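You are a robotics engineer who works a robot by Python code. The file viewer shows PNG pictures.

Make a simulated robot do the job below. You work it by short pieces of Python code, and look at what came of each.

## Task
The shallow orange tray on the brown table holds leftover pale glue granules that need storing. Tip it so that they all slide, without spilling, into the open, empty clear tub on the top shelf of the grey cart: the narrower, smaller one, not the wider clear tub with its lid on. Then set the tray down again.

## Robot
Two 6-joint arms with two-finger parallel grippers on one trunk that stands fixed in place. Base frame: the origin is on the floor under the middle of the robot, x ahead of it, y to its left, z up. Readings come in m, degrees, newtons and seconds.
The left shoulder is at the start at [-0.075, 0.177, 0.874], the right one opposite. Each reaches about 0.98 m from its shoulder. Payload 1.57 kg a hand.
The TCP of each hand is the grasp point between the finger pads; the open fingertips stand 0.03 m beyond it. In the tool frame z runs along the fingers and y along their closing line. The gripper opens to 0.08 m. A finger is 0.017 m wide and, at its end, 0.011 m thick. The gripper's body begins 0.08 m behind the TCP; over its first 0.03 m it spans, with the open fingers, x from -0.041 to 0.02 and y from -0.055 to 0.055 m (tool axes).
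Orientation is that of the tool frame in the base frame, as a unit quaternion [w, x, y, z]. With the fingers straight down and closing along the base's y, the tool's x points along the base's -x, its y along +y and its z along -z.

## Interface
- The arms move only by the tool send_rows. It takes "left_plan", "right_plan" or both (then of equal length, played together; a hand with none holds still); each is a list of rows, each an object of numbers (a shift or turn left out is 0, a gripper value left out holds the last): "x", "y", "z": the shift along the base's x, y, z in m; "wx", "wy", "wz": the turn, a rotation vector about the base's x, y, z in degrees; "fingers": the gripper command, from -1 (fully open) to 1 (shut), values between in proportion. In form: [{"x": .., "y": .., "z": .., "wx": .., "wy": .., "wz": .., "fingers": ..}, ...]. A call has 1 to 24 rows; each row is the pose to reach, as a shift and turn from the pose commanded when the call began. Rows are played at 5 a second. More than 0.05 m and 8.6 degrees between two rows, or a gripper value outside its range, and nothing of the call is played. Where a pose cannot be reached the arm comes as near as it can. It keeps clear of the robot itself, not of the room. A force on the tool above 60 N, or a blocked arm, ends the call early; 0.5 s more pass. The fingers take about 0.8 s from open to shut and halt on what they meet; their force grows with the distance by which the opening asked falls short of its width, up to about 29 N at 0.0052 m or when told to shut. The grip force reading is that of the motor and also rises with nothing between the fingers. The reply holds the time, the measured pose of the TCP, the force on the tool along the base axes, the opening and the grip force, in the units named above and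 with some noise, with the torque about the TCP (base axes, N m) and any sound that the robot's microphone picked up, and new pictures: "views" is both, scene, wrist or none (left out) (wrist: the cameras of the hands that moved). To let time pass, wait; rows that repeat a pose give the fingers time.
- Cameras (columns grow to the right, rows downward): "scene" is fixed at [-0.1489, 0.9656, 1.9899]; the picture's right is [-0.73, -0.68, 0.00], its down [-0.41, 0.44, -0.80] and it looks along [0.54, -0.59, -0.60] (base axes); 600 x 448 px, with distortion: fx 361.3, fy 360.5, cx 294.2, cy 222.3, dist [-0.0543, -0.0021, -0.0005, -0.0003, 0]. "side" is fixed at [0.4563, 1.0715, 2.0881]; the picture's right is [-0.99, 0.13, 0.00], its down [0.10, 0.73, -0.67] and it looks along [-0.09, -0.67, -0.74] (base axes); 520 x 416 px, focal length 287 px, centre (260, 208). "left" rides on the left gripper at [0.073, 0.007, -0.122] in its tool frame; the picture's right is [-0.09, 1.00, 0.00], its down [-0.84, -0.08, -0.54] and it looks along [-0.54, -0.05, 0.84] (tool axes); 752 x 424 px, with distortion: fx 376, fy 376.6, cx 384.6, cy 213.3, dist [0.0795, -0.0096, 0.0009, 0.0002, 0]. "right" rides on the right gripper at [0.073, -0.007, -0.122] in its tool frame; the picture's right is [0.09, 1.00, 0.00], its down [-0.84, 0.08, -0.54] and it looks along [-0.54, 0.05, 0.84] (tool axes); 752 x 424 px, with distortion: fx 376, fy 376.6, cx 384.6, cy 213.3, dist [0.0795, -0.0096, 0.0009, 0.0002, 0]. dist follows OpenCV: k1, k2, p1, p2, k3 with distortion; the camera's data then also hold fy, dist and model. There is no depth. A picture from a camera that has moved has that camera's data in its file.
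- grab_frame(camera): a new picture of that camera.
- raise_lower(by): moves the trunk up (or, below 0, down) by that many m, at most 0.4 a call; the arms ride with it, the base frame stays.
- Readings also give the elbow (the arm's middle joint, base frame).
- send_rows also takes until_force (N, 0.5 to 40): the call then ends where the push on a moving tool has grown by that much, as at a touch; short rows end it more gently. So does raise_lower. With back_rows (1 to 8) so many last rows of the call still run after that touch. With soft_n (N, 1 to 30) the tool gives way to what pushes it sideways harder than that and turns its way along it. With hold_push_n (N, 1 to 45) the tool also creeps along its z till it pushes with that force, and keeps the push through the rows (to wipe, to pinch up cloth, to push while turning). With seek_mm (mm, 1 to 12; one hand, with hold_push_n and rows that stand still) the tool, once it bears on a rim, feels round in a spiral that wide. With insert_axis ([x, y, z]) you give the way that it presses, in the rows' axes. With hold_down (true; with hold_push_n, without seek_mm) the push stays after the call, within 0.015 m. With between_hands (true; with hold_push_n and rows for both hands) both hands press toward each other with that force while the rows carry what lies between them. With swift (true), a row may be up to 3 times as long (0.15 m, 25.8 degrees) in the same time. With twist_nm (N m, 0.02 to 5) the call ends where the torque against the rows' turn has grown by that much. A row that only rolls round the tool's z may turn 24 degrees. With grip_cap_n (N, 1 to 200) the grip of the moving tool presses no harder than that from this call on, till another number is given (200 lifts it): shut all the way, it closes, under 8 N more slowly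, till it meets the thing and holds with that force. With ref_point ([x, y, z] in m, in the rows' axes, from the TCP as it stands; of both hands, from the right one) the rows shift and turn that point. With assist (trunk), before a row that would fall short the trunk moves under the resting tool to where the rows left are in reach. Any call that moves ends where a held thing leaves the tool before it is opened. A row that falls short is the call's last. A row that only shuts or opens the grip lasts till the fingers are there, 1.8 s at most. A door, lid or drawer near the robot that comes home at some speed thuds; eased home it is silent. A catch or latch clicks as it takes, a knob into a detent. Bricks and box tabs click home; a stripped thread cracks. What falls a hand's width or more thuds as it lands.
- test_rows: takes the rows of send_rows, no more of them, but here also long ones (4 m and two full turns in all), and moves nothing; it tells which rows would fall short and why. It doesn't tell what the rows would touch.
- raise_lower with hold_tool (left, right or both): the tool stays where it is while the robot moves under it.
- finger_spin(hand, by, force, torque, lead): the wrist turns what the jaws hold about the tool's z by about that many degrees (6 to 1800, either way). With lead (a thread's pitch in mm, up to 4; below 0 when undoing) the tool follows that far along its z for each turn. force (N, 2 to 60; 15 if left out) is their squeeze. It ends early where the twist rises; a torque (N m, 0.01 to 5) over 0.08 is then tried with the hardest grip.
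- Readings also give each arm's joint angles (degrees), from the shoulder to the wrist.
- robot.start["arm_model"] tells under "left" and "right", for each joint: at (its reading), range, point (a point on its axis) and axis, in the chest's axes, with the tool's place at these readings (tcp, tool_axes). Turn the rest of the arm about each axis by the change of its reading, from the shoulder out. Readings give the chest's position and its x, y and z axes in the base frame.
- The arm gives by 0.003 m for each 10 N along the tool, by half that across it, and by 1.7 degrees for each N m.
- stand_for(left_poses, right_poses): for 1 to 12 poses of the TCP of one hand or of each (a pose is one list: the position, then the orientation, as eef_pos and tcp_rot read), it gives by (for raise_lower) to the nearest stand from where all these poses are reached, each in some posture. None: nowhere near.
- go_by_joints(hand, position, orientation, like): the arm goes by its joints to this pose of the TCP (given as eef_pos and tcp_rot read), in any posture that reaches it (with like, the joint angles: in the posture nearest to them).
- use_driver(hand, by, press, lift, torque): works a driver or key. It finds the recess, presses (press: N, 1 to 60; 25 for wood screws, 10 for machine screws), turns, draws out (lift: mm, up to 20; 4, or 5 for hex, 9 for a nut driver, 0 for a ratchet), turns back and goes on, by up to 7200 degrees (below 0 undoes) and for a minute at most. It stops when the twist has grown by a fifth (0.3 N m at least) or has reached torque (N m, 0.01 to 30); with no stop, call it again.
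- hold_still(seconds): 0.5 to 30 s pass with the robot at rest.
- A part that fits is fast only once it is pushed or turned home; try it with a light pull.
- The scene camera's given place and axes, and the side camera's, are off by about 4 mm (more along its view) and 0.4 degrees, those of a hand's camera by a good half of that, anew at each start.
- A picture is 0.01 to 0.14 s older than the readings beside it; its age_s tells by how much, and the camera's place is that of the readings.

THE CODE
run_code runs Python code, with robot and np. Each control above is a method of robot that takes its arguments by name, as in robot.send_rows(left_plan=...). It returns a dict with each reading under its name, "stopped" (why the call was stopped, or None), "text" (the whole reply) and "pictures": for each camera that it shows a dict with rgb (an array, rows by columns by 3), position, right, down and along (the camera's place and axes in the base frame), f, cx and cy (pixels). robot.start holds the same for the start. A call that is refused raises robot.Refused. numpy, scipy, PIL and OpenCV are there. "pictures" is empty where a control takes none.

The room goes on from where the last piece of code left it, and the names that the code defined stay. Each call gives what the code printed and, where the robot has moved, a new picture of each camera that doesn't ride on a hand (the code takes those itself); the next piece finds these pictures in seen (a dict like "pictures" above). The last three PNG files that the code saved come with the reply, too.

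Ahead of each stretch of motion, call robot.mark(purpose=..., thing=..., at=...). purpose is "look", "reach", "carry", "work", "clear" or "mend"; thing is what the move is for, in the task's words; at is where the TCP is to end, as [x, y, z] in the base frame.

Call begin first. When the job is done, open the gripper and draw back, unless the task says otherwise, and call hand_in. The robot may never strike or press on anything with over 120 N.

Request:
begin()

```text
The code runs in /workdir/runs/start0.
time_s: 0.0
left_eef_pos: [0.038, 0.5167, 1.1808]
left_tcp_rot: [-0.001, 0.0, 1.0, 0.0]
left_force: [-0.1, 0.7, 0.4]
left_wrist_torque: [0.03, 0.02, -0.02]
left_opening: 0.0799
left_grasp_force: 0.0
left_joint angles: [88.8, -1.5, 0.0, 51.8, 11.3, 89.7, -88.8]
left_elbow: [-0.0071, 0.1677, 1.2104]
right_eef_pos: [0.3656, -0.0683, 1.18]
right_tcp_rot: [-0.001, 0.001, 1.0, 0.0]
right_force: [-0.2, 0.0, 0.2]
right_wrist_torque: [-0.01, -0.04, -0.02]
right_opening: 0.0799
right_grasp_force: 0.0
right_joint angles: [-18.2, 13.1, 0.0, 32.1, -3.6, 79.2, 18.5]
right_elbow: [0.0617, -0.1521, 1.1879]
trunk travel left (down, up): [-0.155, 0.173]
chest position: [-0.1046, -0.0007, 0.88]
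chest axes: [[0.9806, 0.0, -0.1962], [0.0, 1.0, 0.0], [0.1962, 0.0, 0.9806]]
at 0 s; pictures: scene, side
```

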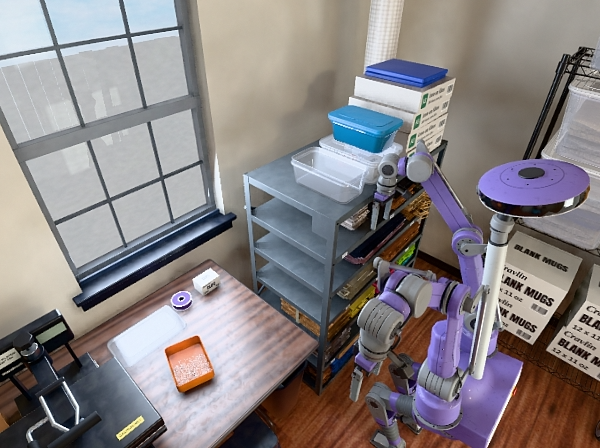

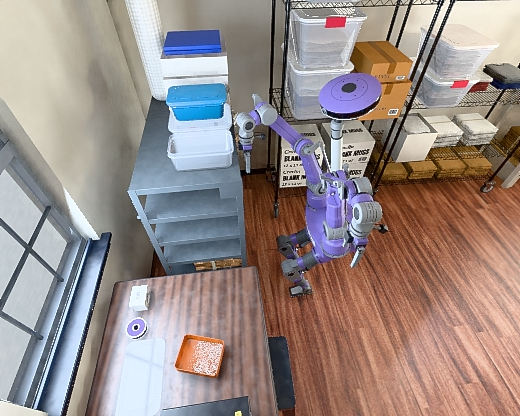

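```python
from PIL import Image
import cv2
s=robot.start
print(s.keys())
for k,v in s.items():
    if k not in('pictures',): print(k,v)
P=s['pictures']
for n,p in P.items():
    print(n,{k:(v if k!='rgb' else v.shape) for k,v in p.items()})
def crop(p,box,sc,name):
    im=Image.fromarray(np.asarray(p['rgb']).astype(np.uint8)).crop(box)
    im=im.resize((int(im.width*sc),int(im.height*sc)),Image.BICUBIC); im.save(name)
crop(P['scene'],(0,0,600,448),2,'a.png')
crop(P['side'],(0,0,520,416),2,'b.png')
```

```text
dict_keys(['stopped', 'text', 'time_s', 'left_eef_pos', 'left_tcp_rot', 'left_force', 'left_wrist_torque', 'left_opening', 'left_grasp_force', 'left_joint angles', 'left_elbow', 'right_eef_pos', 'right_tcp_rot', 'right_force', 'right_wrist_torque', 'right_opening', 'right_grasp_force', 'right_joint angles', 'right_elbow', 'trunk travel left (down, up)', 'chest position', 'chest axes', 'pictures', 'arm_model'])
stopped None
text time_s: 0.0
left_eef_pos: [0.038, 0.5167, 1.1808]
left_tcp_rot: [-0.001, 0.0, 1.0, 0.0]
left_force: [-0.1, 0.7, 0.4]
left_wrist_torque: [0.03, 0.02, -0.02]
left_opening: 0.0799
left_grasp_force: 0.0
left_joint angles: [88.8, -1.5, 0.0, 51.8, 11.3, 89.7, -88.8]
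left_elbow: [-0.0071, 0.1677, 1.2104]
right_eef_pos: [0.3656, -0.0683, 1.18]
right_tcp_rot: [-0.001, 0.001, 1.0, 0.0]
right_force: [-0.2, 0.0, 0.2]
right_wrist_torque: [-0.01, -0.04, -0.02]
right_opening: 0.0799
right_grasp_force: 0.0
right_joint angles: [-18.2, 13.1, 0.0, 32.1, -3.6, 79.2, 18.5]
right_elbow: [0.0617, -0.1521, 1.1879]
trunk travel left (down, up): [-0.155, 0.173]
chest position: [-0.1046, -0.0007, 0.88]
chest axes: [[0.9806, 0.0, -0.1962], [0.0, 1.0, 0.0], [0.1962, 0.0, 0.9806]]
time_s 0.0
left_eef_pos [0.038, 0.5167, 1.1808]
left_tcp_rot [-0.001, 0.0, 1.0, 0.0]
left_force [-0.1, 0.7, 0.4]
left_wrist_torque [0.03, 0.02, -0.02]
left_opening 0.0799
left_grasp_force 0.0
left_joint angles [88.8, -1.5, 0.0, 51.8, 11.3, 89.7, -88.8]
left_elbow [-0.0071, 0.1677, 1.2104]
right_eef_pos [0.3656, -0.0683, 1.18]
right_tcp_rot [-0.001, 0.001, 1.0, 0.0]
right_force [-0.2, 0.0, 0.2]
right_wrist_torque [-0.01, -0.04, -0.02]
right_opening 0.0799
right_grasp_force 0.0
right_joint angles [-18.2, 13.1, 0.0, 32.1, -3.6, 79.2, 18.5]
right_elbow [0.0617, -0.1521, 1.1879]
trunk travel left (down, up) [-0.155, 0.173]
chest position [-0.1046, -0.0007, 0.88]
chest axes [[0.9806, 0.0, -0.1962], [0.0, 1.0, 0.0], [0.1962, 0.0, 0.9806]]
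arm_model {'left': {'at': [88.76, -1.52, 0.0, 51.83, 11.31, 89.74, -88.79], 'range': [[-129.0, 129.0], [-52.0, 84.0], [0.0, 0.0], [28.0, 167.0], [-164.0, 164.0], [-115.0, 115.0], [-172.0, 172.0]], 'point': [[0.03, 0.1766, -0.1619], [0.03, 0.1766, 0.0], [0.0299, 0.1738, 0.1029], [0.0298, 0.1674, 0.3431], [0.0352, 0.4164, 0.5389], [0.0373, 0.5164, 0.5389], [0.0501, 0.5164, 0.4751]], 'axis': [[0.0, 0.0, 1.0], [0.0, 0.0, 0.0], [0.0, 0.0, 0.0], [0.0, 0.0, 0.0], [-0.0216, -0.9998, 0.0], [-0.9803, 0.0212, -0.1962], [-0.1962, -0.0002, 0.9806]], 'slides': [False, False, False, False, False, False, False], 'tcp': [0.0805, 0.5165, 0.3231], 'tool_axes': [[-0.9806, 0.0001, -0.1962], [0.0, 1.0, 0.0002], [0.1962, 0.0002, -0.9806]]}, 'right': {'at': [-18.2, 13.12, 0.0, 32.08, -3.58, 79.24, 18.54], 'range': [[-129.0, 129.0], [-52.0, 84.0], [0.0, 0.0], [28.0, 167.0], [-164.0, 164.0], [-115.0, 115.0], [-172.0, 172.0]], 'point': [[0.03, -0.1766, -0.1619], [0.03, -0.1766, 0.0], [0.0522, -0.1693, 0.1003], [0.104, -0.1522, 0.3342], [0.2638, -0.0997, 0.6027], [0.3588, -0.0684, 0.6027], [0.3716, -0.0684, 0.5389]], 'axis': [[0.0, 0.0, -1.0], [0.0, 0.0, 0.0], [0.0, 0.0, 0.0], [0.0, 0.0, 0.0], [0.95, 0.3124, 0.0], [-0.3117, 0.9481, -0.0625], [0.1966, 0.0, -0.9805]], 'slides': [False, False, False, False, False, False, False], 'tcp': [0.4021, -0.0684, 0.387], 'tool_axes': [[-0.9805, 0.0, -0.1966], [0.0, 1.0, 0.0], [0.1966, 0.0, -0.9805]]}}
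scene {'position': array([-0.1489,  0.9656,  1.9899]), 'right': array([-0.7342, -0.6789,  0.    ]), 'down': array([-0.408 ,  0.4412, -0.7993]), 'along': array([ 0.5427, -0.5869, -0.6009]), 'f': 361.3, 'cx': 294.2, 'cy': 222.3, 'fy': 360.5, 'dist': array([-0.0543, -0.0021, -0.0005, -0.0003,  0.    ]), 'model': 'radial', 'age_s': 0.113, 'rgb': (448, 600, 3)}
right {'position': array([ 0.2941, -0.0752,  1.3009]), 'right': array([-9.200e-02,  9.958e-01, -5.000e-04]), 'down': array([0.8366, 0.0776, 0.5424]), 'along': array([ 0.54  ,  0.0495, -0.8402]), 'f': 376.0, 'cx': 384.6, 'cy': 213.3, 'fy': 376.6, 'dist': array([ 0.0795, -0.0096,  0.0009,  0.0002,  0.    ]), 'model': 'radial', 'age_s': 0.02, 'rgb': (424, 752, 3)}
left {'position': array([-0.0344,  0.5236,  1.3016]), 'right': array([0.0923, 0.9957, 0.0016]), 'down': array([ 0.8372, -0.0786,  0.5413]), 'along': array([ 0.5391, -0.0486, -0.8408]), 'f': 376.0, 'cx': 384.6, 'cy': 213.3, 'fy': 376.6, 'dist': array([ 0.0795, -0.0096,  0.0009,  0.0002,  0.    ]), 'model': 'radial', 'age_s': 0.029, 'rgb': (424, 752, 3)}
side {'position': array([0.4563, 1.0715, 2.0881]), 'right': array([-0.9909,  0.1342,  0.    ]), 'down': array([ 0.0992,  0.7321, -0.6739]), 'along': array([-0.0905, -0.6678, -0.7388]), 'f': 286.7, 'cx': 260.0, 'cy': 208.0, 'age_s': 0.107, 'rgb': (416, 520, 3)}
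at 0 s; pictures: a.png, b.png
```

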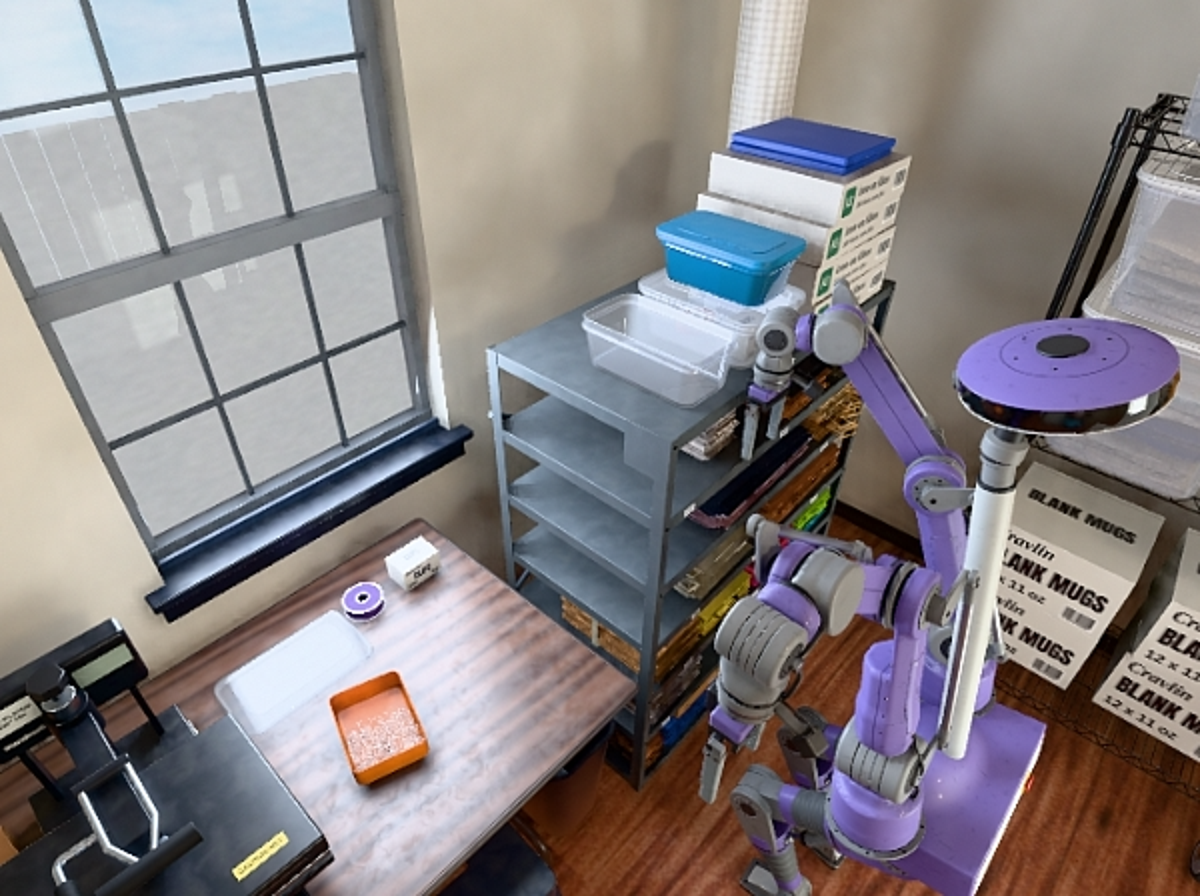

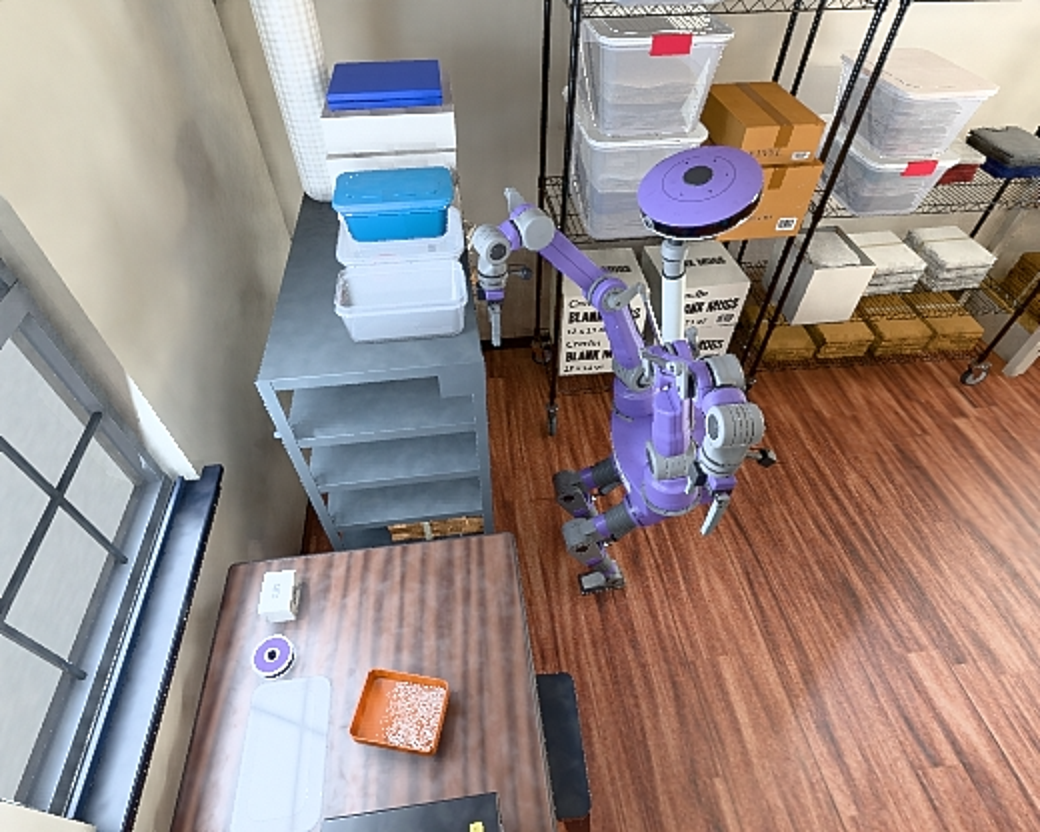

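```python
def save(p,name): Image.fromarray(np.asarray(p['rgb']).astype(np.uint8)).save(name)
im=np.vstack([P['left']['rgb'],P['right']['rgb']]).astype(np.uint8)
Image.fromarray(im).resize((1128,1272),Image.BICUBIC).save('a.png')
crop(P['scene'],(145,320,235,410),10,'b.png')
crop(P['side'],(155,310,245,400),10,'c.png')
```

```text
at 0 s; pictures: a.png, b.png, c.png
```

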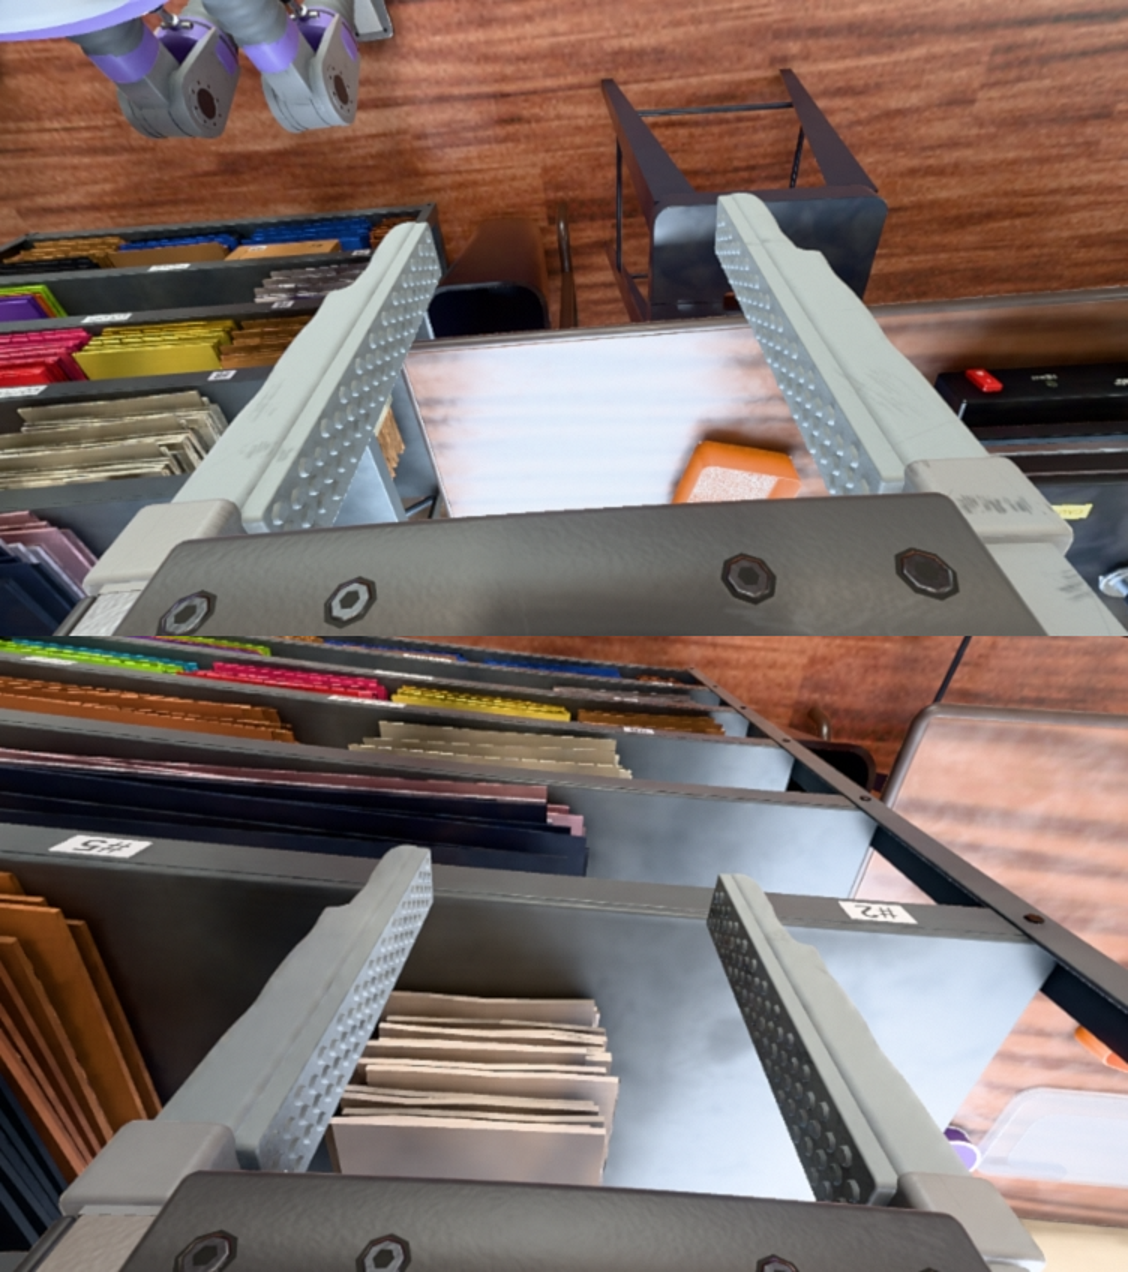

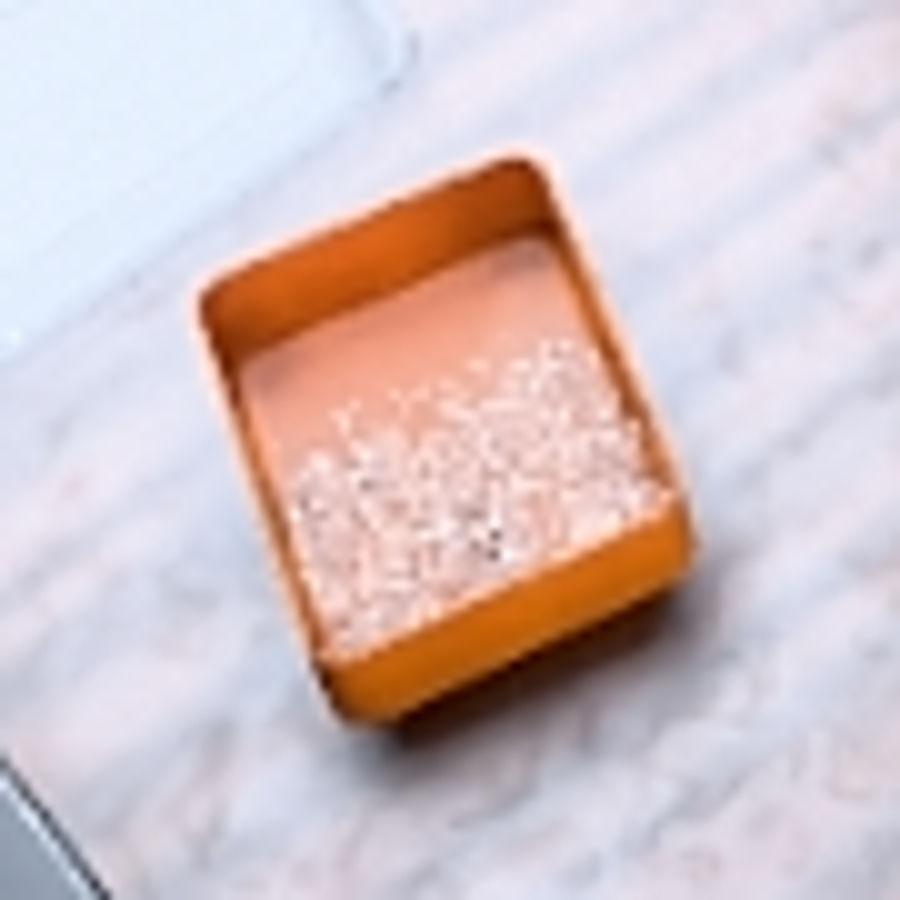

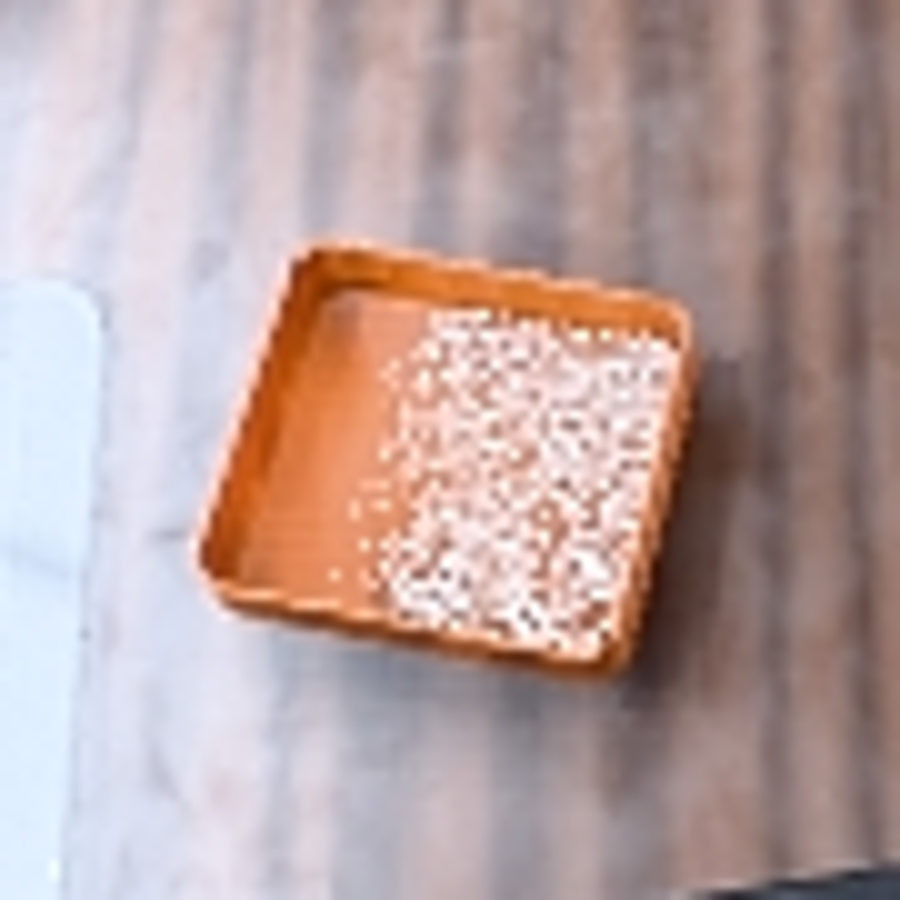

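```python
def K(p):
    return np.array([[p['f'],0,p['cx']],[0,p.get('fy',p['f']),p['cy']],[0,0,1.]]), np.array(p.get('dist',np.zeros(5)),float)
def Rc(p):
    R=np.array([p['right'],p['down'],p['along']],float)
    u,_,vt=np.linalg.svd(R); return u@vt
def ray(p,uv):
    k,d=K(p)
    n=cv2.undistortPoints(np.array([[uv]],float),k,d)[0,0]
    v=Rc(p).T@np.array([n[0],n[1],1.]); return np.array(p['position'],float),v/np.linalg.norm(v)
def proj(p,X):
    X=np.atleast_2d(np.array(X,float)); k,d=K(p)
    c=(X-np.array(p['position']))@Rc(p).T
    return cv2.projectPoints(c,np.zeros(3),np.zeros(3),k,d)[0][:,0]
def tri(obs):
    A=np.zeros((3,3));b=np.zeros(3)
    for p,uv in obs:
        o,v=ray(p,uv);M=np.eye(3)-np.outer(v,v);A+=M;b+=M@o
    X=np.linalg.solve(A,b)
    return X,[float(np.linalg.norm(proj(p,X)[0]-uv)) for p,uv in obs]
def onz(p,uv,z):
    o,v=ray(p,uv);return o+v*(z-o[2])/v[2]
np.set_printoptions(precision=4,suppress=True)
sc=lambda u,v:(145+u/10-.5,320+v/10-.5)
sd=lambda u,v:(155+u/10-.5,310+v/10-.5)
for a,b in [((535,150),(305,245)),((195,292),(195,575)),((320,675),(620,665)),((685,495),(692,308))]:
    print(tri([(P['scene'],sc(*a)),(P['side'],sd(*b))]))
# table corners
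print(tri([(P['scene'],(318,343)),(P['side'],(256.5,266))]))
print(tri([(P['scene'],(210,258)),(P['side'],(114.5,282))]))
# cart top
print(tri([(P['scene'],(243.5,174)),(P['side'],(128,191))]))
print(tri([(P['scene'],(335,222)),(P['side'],(242,181))]))
crop(P['scene'],(275,95,415,225),8,'b.png')
crop(P['side'],(145,70,265,190),9,'c.png')
```

```text
(array([0.7268, 0.5856, 0.7699]), [0.10910849301497422, 0.09930228718978344])
(array([0.7652, 0.7156, 0.7748]), [0.18379933933396314, 0.1761837084785654])
(array([0.5926, 0.7718, 0.7798]), [0.1832144085870944, 0.163579311681692])
(array([0.5571, 0.6386, 0.7772]), [0.10607699142179867, 0.08995214316246825])
(array([0.366 , 0.2664, 0.7335]), [0.4011023256441073, 0.2985298013441469])
(array([1.1182, 0.244 , 0.7097]), [0.24505865287875356, 0.24339380018405596])
(array([0.8819, 0.1564, 1.2626]), [0.33349142654568825, 0.3319369284229325])
(array([0.4102, 0.1585, 1.2605]), [0.04645288403692845, 0.036792911375108595])
at 0 s; pictures: b.png, c.png
```

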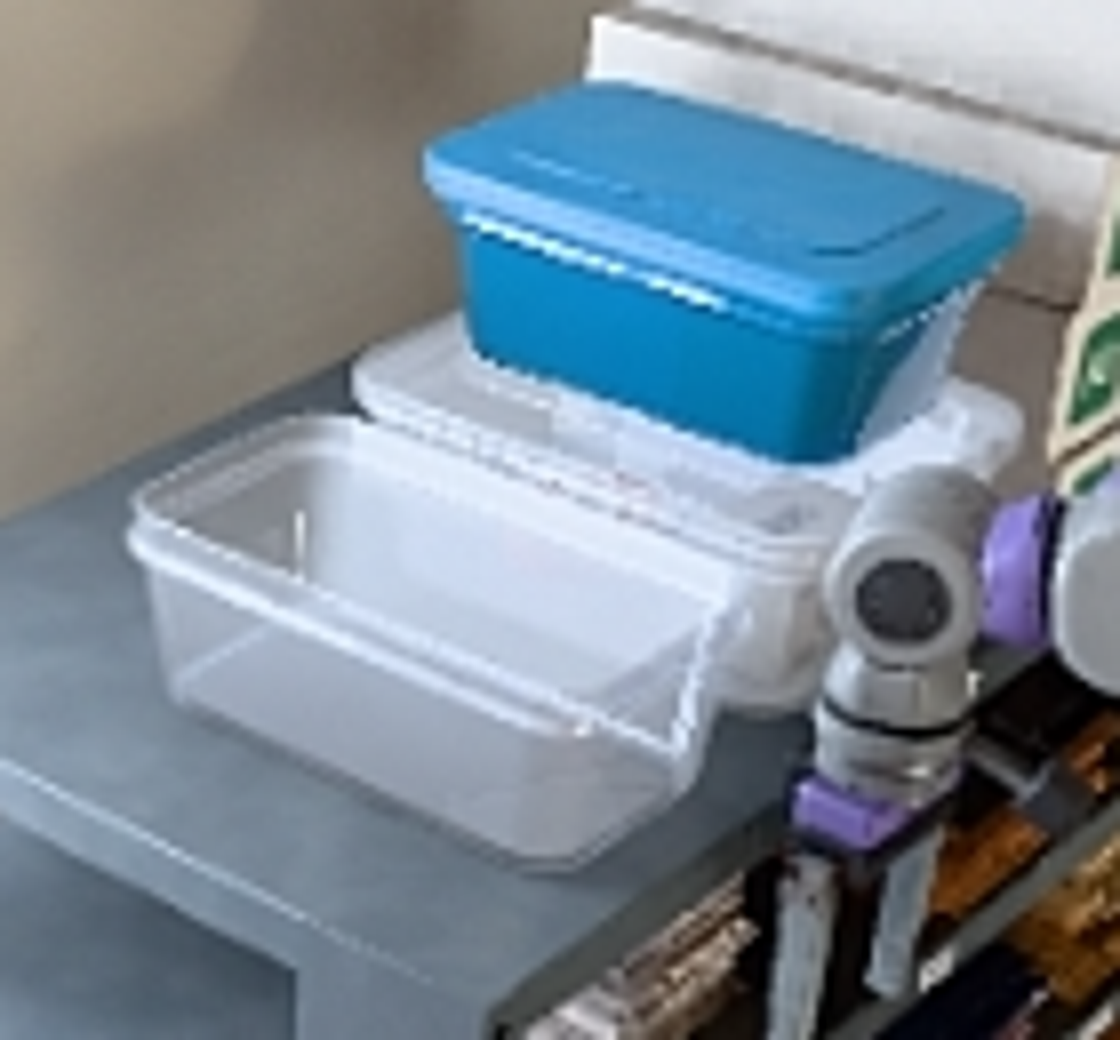

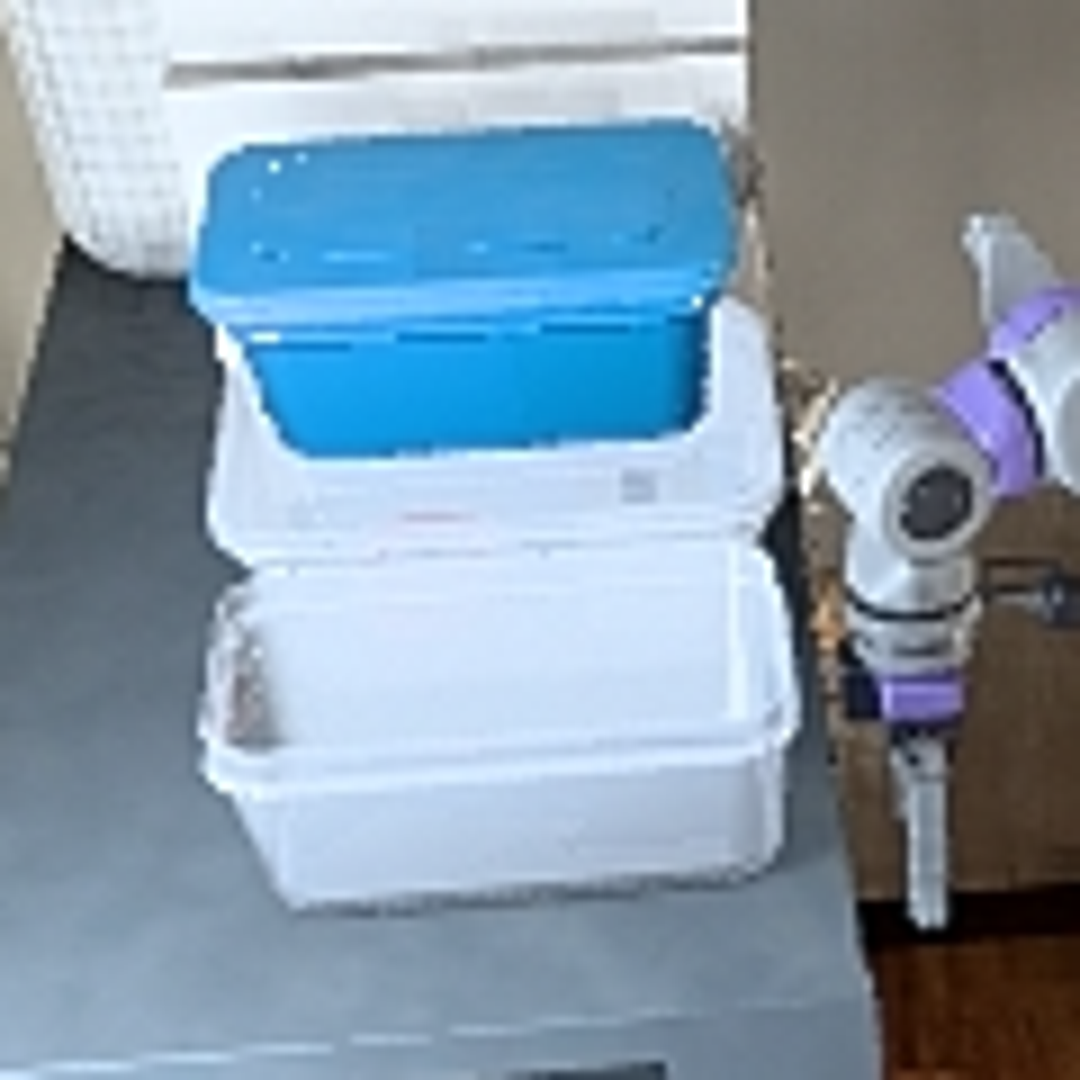

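```python
r=robot.grab_frame(camera='scene'); print(r.keys(), r.get('text'))
def grab(cam,n=1):
    ims=[]
    for i in range(n):
        r=robot.grab_frame(camera=cam)
        p=r['pictures'][cam] if 'pictures' in r else r
        ims.append(np.asarray(p['rgb'],float))
    p=dict(p);p['rgb']=np.clip(np.mean(ims,0)+.5,0,255).astype(np.uint8);return p
S0=grab('scene',6);D0=grab('side',6)
sc=lambda u,v:(275+u/8-.5,95+v/8-.5)
sd=lambda u,v:(145+u/9-.5,70+v/9-.5)
for nm,a,b in [('rim far +y',(135,500),(208,738)),('rim near +y',(660,752),(780,728)),('blue far+y',(425,160),(195,290)),('blue near +y',(845,300),(728,262)),('blue near -y',(1022,200),(710,122)),('blue far -y',(600,82),(220,150)),('base far',(175,700),(295,908)),('base near',(545,868),(770,868))]:
    print(nm,tri([(S0,sc(*a)),(D0,sd(*b))]))
def cropc(p,box,s,name,lo=0,hi=255):
    a=np.asarray(p['rgb'],float); a=np.clip((a-lo)/(hi-lo),0,1)*255
    im=Image.fromarray(a.astype(np.uint8)).crop(box)
    im=im.resize((int(im.width*s),int(im.height*s)),Image.LANCZOS); im.save(name)
cropc(S0,(283,137,383,212),12,'b.png',100,255)
cropc(D0,(160,115,240,180),14,'c.png',150,255)
```

```text
dict_keys(['stopped', 'text', 'taken', 'pictures']) taken
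rim far +y (array([0.705 , 0.0565, 1.3662]), [0.6030112555279736, 0.562134605730668])
rim near +y (array([ 0.4423, -0.0079,  1.3031]), [0.26605492445573004, 0.21470292700599855])
blue far+y (array([ 0.7016, -0.1505,  1.4779]), [0.5653048443387308, 0.5348095895971768])
blue near +y (array([ 0.4457, -0.1253,  1.4866]), [0.8110870920494845, 0.6801854447001443])
blue near -y (array([ 0.4467, -0.2832,  1.4867]), [0.21461216936140295, 0.17960643934578951])
blue far -y (array([ 0.7002, -0.2957,  1.481 ]), [0.3650274782832252, 0.34236295339948486])
base far (array([0.6896, 0.0456, 1.2559]), [0.17397048035885476, 0.15662893498464792])
base near (array([0.4543, 0.0578, 1.267 ]), [0.1851228736038249, 0.14961596232246446])
at 0 s; pictures: b.png, c.png
```

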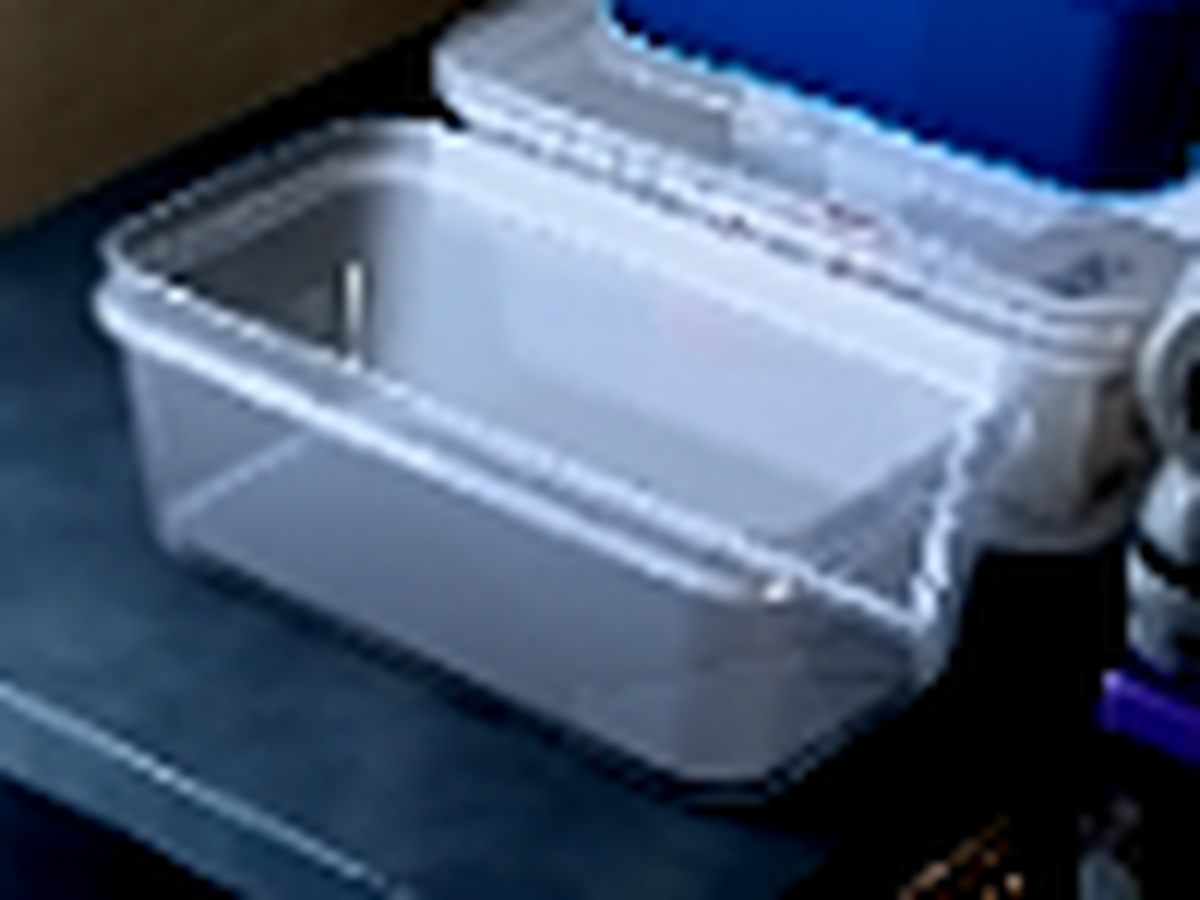

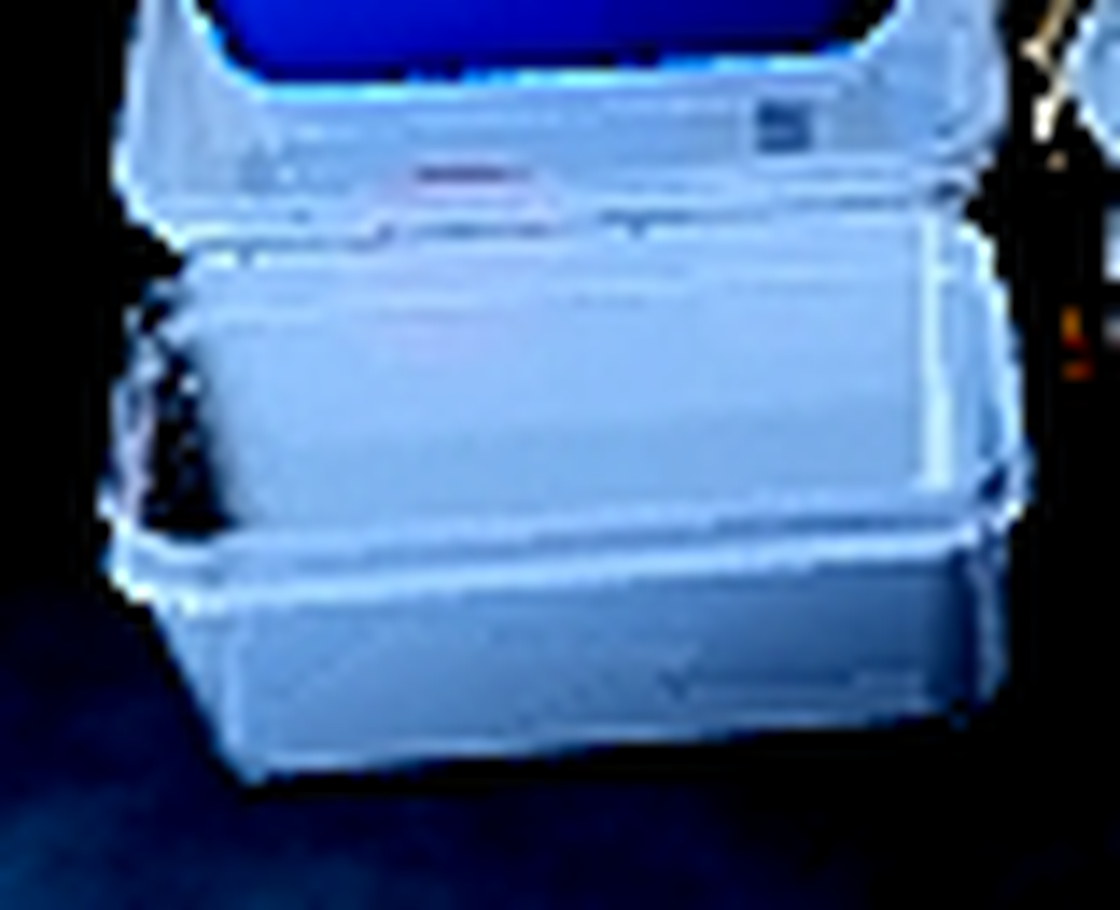

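```python
sc=lambda u,v:(283+u/12-.5,137+v/12-.5)
sd=lambda u,v:(160+u/14-.5,115+v/14-.5)
for z in (1.355,1.365,1.375):
    print('z',z)
    for nm,uv in [('+y edge',(180,290)),('+y edge',(650,515)),('+y corner',(900,622)),('far edge',(200,185)),('-y far corner',(380,122)),('-y edge',(700,235)),('-y near',(1000,355)),('near edge',(950,480))]:
        print(' scene',nm,onz(S0,sc(*uv),z))
    for nm,uv in [('+y edge',(260,535)),('+y edge',(880,495)),('far',(120,420)),('-y edge',(270,265)),('-y edge',(880,222)),('near',(1010,350))]:
        print(' side',nm,onz(D0,sd(*uv),z))
```

```text
z 1.355
 scene +y edge [0.6799 0.0509 1.355 ]
 scene +y edge [0.4849 0.0625 1.355 ]
 scene +y corner [0.3976 0.0621 1.355 ]
 scene far edge [ 0.7256 -0.0091  1.355 ]
 scene -y far corner [ 0.7133 -0.0865  1.355 ]
 scene -y edge [ 0.5826 -0.0923  1.355 ]
 scene -y near [ 0.4654 -0.0898  1.355 ]
 scene near edge [ 0.4326 -0.0142  1.355 ]
 side +y edge [0.6653 0.0512 1.355 ]
 side +y edge [0.4801 0.0562 1.355 ]
 side far [ 0.7116 -0.0141  1.355 ]
 side -y edge [ 0.6702 -0.0945  1.355 ]
 side -y edge [ 0.4731 -0.0931  1.355 ]
 side near [ 0.4358 -0.0146  1.355 ]
z 1.365
 scene +y edge [0.6668 0.0653 1.365 ]
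 scene +y edge [0.4749 0.0767 1.365 ]
 scene +y corner [0.389  0.0763 1.365 ]
 scene far edge [0.7118 0.0062 1.365 ]
 scene -y far corner [ 0.6997 -0.07    1.365 ]
 scene -y edge [ 0.5711 -0.0756  1.365 ]
 scene -y near [ 0.4557 -0.0731  1.365 ]
 scene near edge [0.4235 0.0012 1.365 ]
 side +y edge [0.6624 0.0651 1.365 ]
 side +y edge [0.4797 0.0701 1.365 ]
 side far [0.7081 0.0007 1.365 ]
 side -y edge [ 0.6673 -0.0786  1.365 ]
 side -y edge [ 0.4729 -0.0772  1.365 ]
 side near [0.4361 0.0002 1.365 ]
z 1.375
 scene +y edge [0.6538 0.0797 1.375 ]
 scene +y edge [0.465  0.0909 1.375 ]
 scene +y corner [0.3804 0.0906 1.375 ]
 scene far edge [0.6981 0.0216 1.375 ]
 scene -y far corner [ 0.6861 -0.0534  1.375 ]
 scene -y edge [ 0.5596 -0.0589  1.375 ]
 scene -y near [ 0.446  -0.0565  1.375 ]
 scene near edge [0.4143 0.0167 1.375 ]
 side +y edge [0.6596 0.0791 1.375 ]
 side +y edge [0.4794 0.0839 1.375 ]
 side far [0.7046 0.0155 1.375 ]
 side -y edge [ 0.6644 -0.0627  1.375 ]
 side -y edge [ 0.4727 -0.0613  1.375 ]
 side near [0.4364 0.015  1.375 ]
at 0 s; pictures: none, as the robot has not moved
```

```python
from PIL import ImageDraw
def rrect(c,hx,hy,r,yaw,z,n=6):
    pts=[]
    for k,(sx,sy) in enumerate([(1,1),(-1,1),(-1,-1),(1,-1)]):
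        for a in np.linspace(k*90,k*90+90,n):
            pts.append([sx*(hx-r)+r*np.cos(np.radians(a)),sy*(hy-r)+r*np.sin(np.radians(a))])
    pts=np.array(pts+pts[:1]);t=np.radians(yaw);R=np.array([[np.cos(t),-np.sin(t)],[np.sin(t),np.cos(t)]])
    return np.c_[pts@R.T+np.array(c[:2]),np.full(len(pts),z)]
def overlay(p,box,s,name,polys,lo=0,hi=255):
    a=np.asarray(p['rgb'],float); a=np.clip((a-lo)/(hi-lo),0,1)*255
    im=Image.fromarray(a.astype(np.uint8)).crop(box)
    im=im.resize((int(im.width*s),int(im.height*s)),Image.LANCZOS);d=ImageDraw.Draw(im)
    for X,col in polys:
        uv=(proj(p,X)+.5-np.array(box[:2]))*s
        if len(uv)==1: d.ellipse([uv[0,0]-3,uv[0,1]-3,uv[0,0]+3,uv[0,1]+3],outline=col)
        else: d.line([tuple(q) for q in uv],fill=col,width=1)
    if name: im.save(name)
    return im
tub=[(rrect((0.572,-0.012),0.14,0.077,0.03,0,1.36),'red'),(rrect((0.572,-0.012),0.122,0.063,0.025,0,1.26),'yellow')]
overlay(S0,(283,137,383,212),12,'b.png',tub)
overlay(D0,(160,115,240,180),14,'c.png',tub)
tray=[(rrect((0.6604,0.678),0.094,0.074,0.015,-16.5,0.775),'blue'),(rrect((0.6604,0.678),0.090,0.070,0.015,-16.5,0.725),'green')]
a=overlay(S0,(155,328,225,400),9,None,tray);b=overlay(D0,(165,320,235,392),9,None,tray)
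Image.fromarray(np.hstack([np.array(a),np.array(b)])).save('a.png')
```

```text
at 0 s; pictures: b.png, c.png, a.png
```

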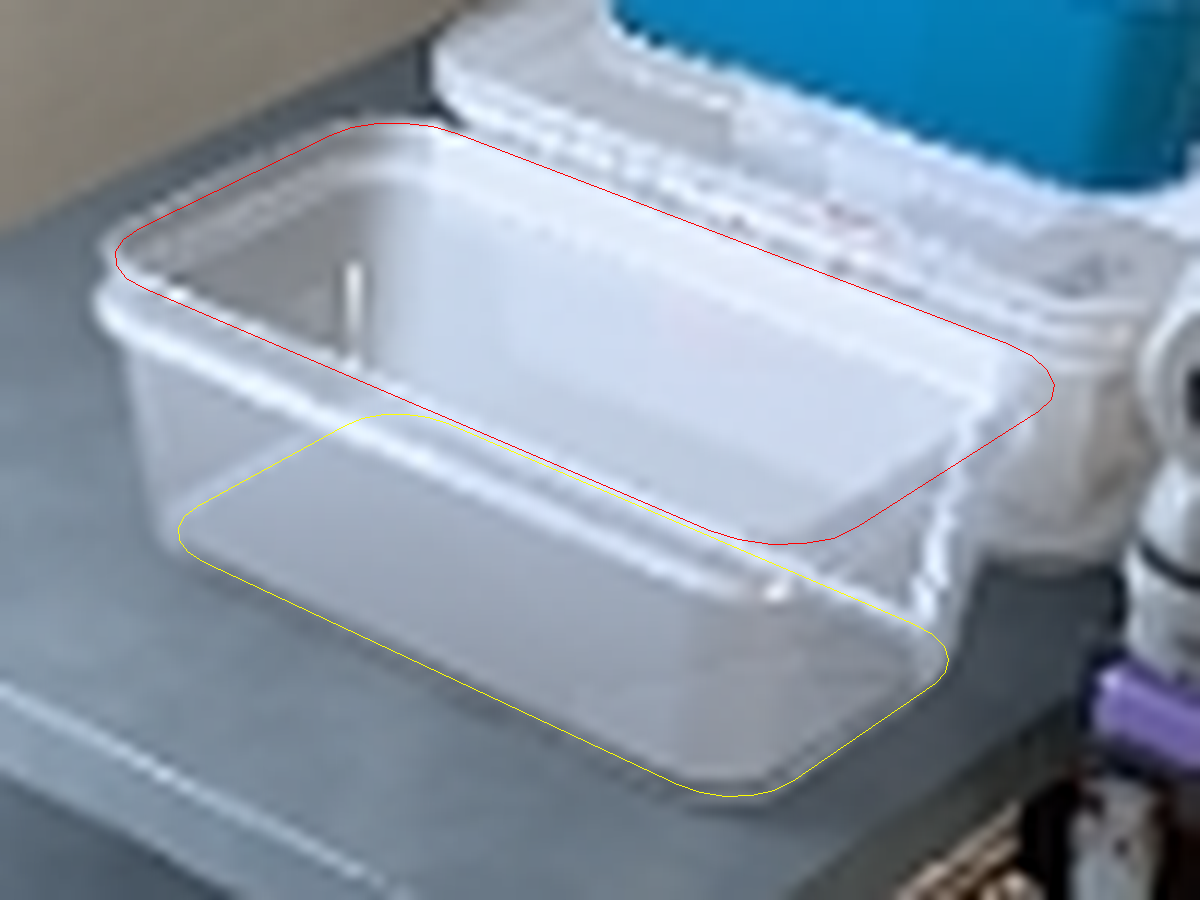

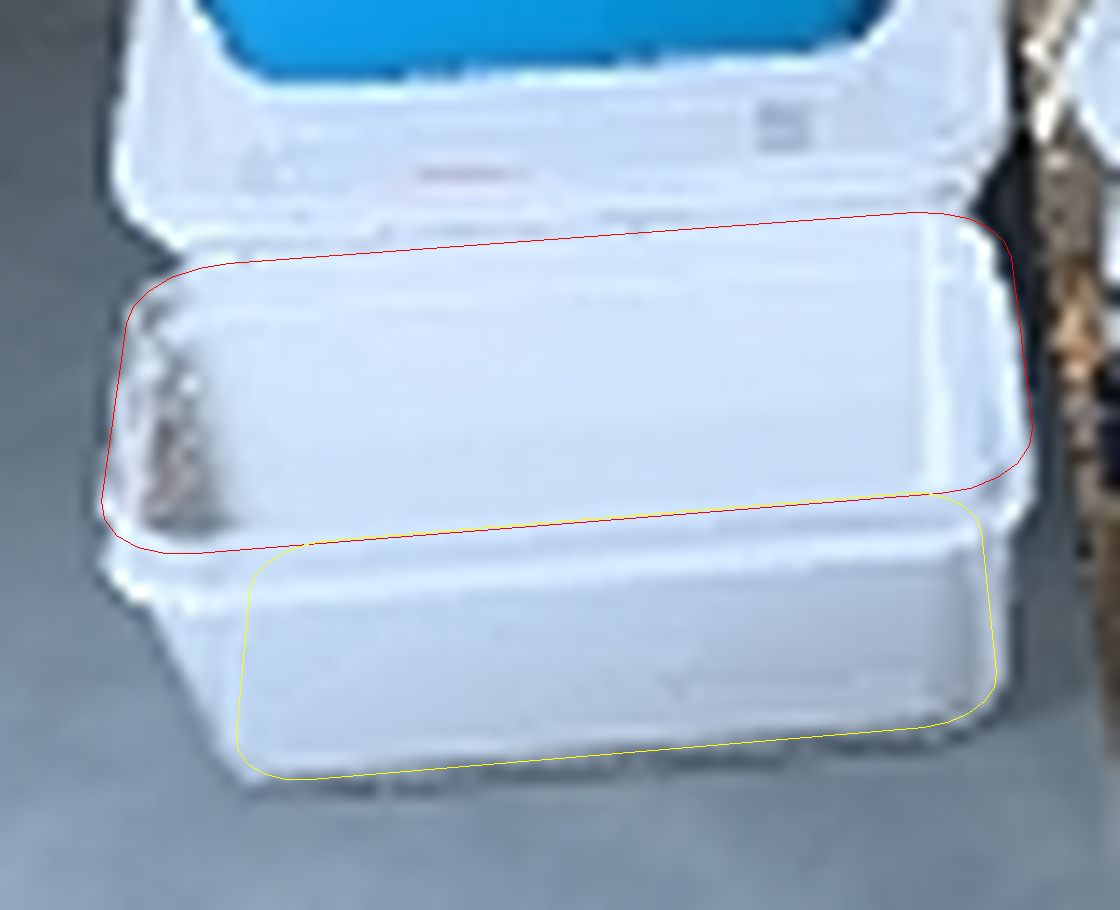

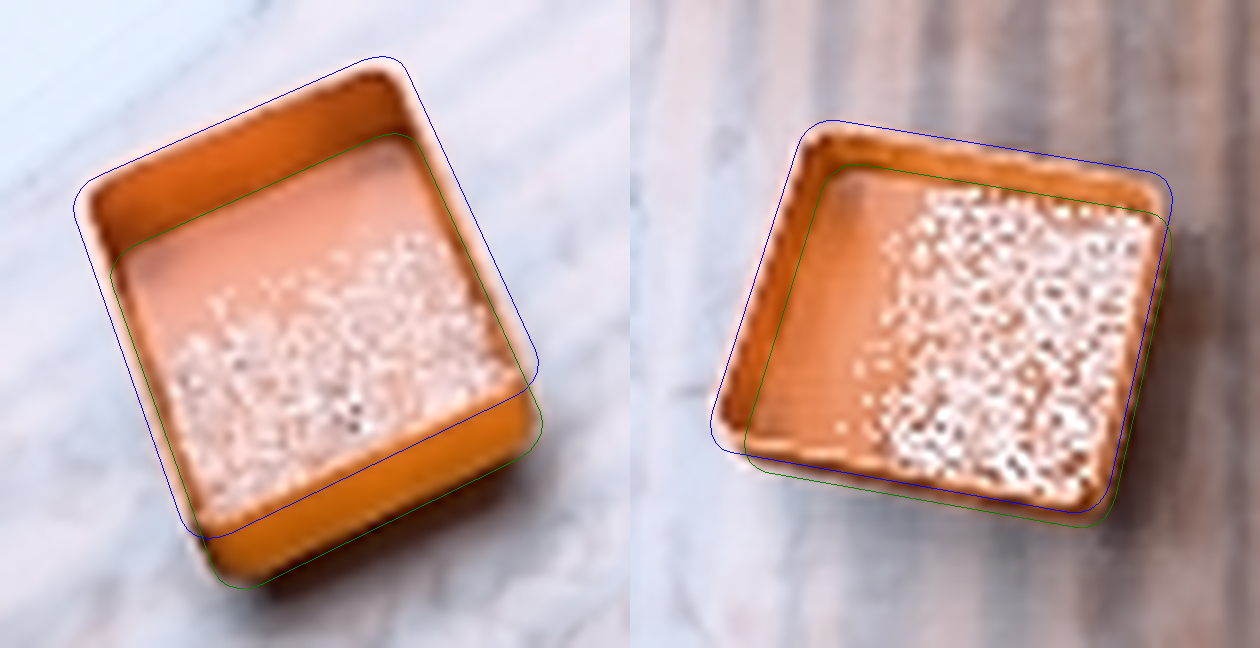

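```python
from scipy.spatial.transform import Rotation as Ro, Slerp
def Rx(d): return Ro.from_euler('x',d,degrees=True).as_matrix()
def Ry(d): return Ro.from_euler('y',d,degrees=True).as_matrix()
def Rz(d): return Ro.from_euler('z',d,degrees=True).as_matrix()
def q2R(q): return Ro.from_quat([q[1],q[2],q[3],q[0]]).as_matrix()
def R2q(R):
    q=Ro.from_matrix(R).as_quat(); return [float(q[3]),float(q[0]),float(q[1]),float(q[2])]
def pose(p,R): return [float(x) for x in p]+R2q(R)
Rdown=np.diag([-1.,1,-1])
def Rg(e,top=False):  # tool in tray frame
    R=Ry(-(90-e))@Rdown
    return R@Rz(180) if top else R
HA,HB,HH=0.091,0.070,0.05
def ik(p,R,cp,cR,side=1):
    p=cR.T@(np.array(p)-cp);R=cR.T@R
    w=p-0.22*R[:,2]-np.array([0.03,0.1766*side,0])
    q0=np.degrees(np.arctan2(w[1],w[0]));r=np.hypot(w[0],w[1])-0.1;h=w[2]
    d=np.hypot(r,h);L1,L2=0.3432,0.3168
    a=np.degrees(np.arctan2(r,h))
    q1=a-np.degrees(np.arccos(np.clip((L1**2+d*d-L2**2)/(2*L1*d),-1,1)))
    q3=a+np.degrees(np.arccos(np.clip((L2**2+d*d-L1**2)/(2*L2*d),-1,1)))
    M=Rz(-q0)@R@(Ry(-90)@Rdown).T  # = Rx(-q4) Ry(q5) Rx(-q6)
    a,b,c=Ro.from_matrix(M).as_euler('XYX',degrees=True)
    return np.array([q0,q1,q3,-a,b,-c,d*1000])
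cp0=np.array(s['chest position']);cR0=np.array(s['chest axes']).T
print(ik(s['left_eef_pos'],q2R(s['left_tcp_rot']),cp0,cR0))
TC=np.array([0.661,0.678,0.775]);TY=-16.5
for top in (False,True):
  for e in (30,35,45,55):
    g=np.array([-0.01,-HB,-0.015])
    p=TC+Rz(TY)@g;R=Rz(TY)@Rg(e,top)
    r=robot.stand_for(left_poses=[pose(p,R)])
    print(top,e,ik(p,R,cp0,cR0).round(0),r.get('text'))
```

```text
[ 88.6411  -1.3794  51.8579  11.1968  89.7361 -88.667  590.1641]
False 30 [ 44.  62. 102.  68.  61. -82. 620.] by: 0.0
False 35 [ 43.  61.  99.  62.  61. -79. 626.] by: 0.1
False 45 [ 42.  63.  91.  51.  62. -73. 641.] by: None
False 55 [ 40.  72.  77.  40.  65. -67. 659.] by: None
True 30 [ 44.  62. 102.  68.  61.  98. 620.] by: 0.0
True 35 [ 43.  61.  99.  62.  61. 101. 626.] by: 0.1
True 45 [ 42.  63.  91.  51.  62. 107. 641.] by: None
True 55 [ 40.  72.  77.  40.  65. 113. 659.] by: None
at 0 s; pictures: scene, side
```

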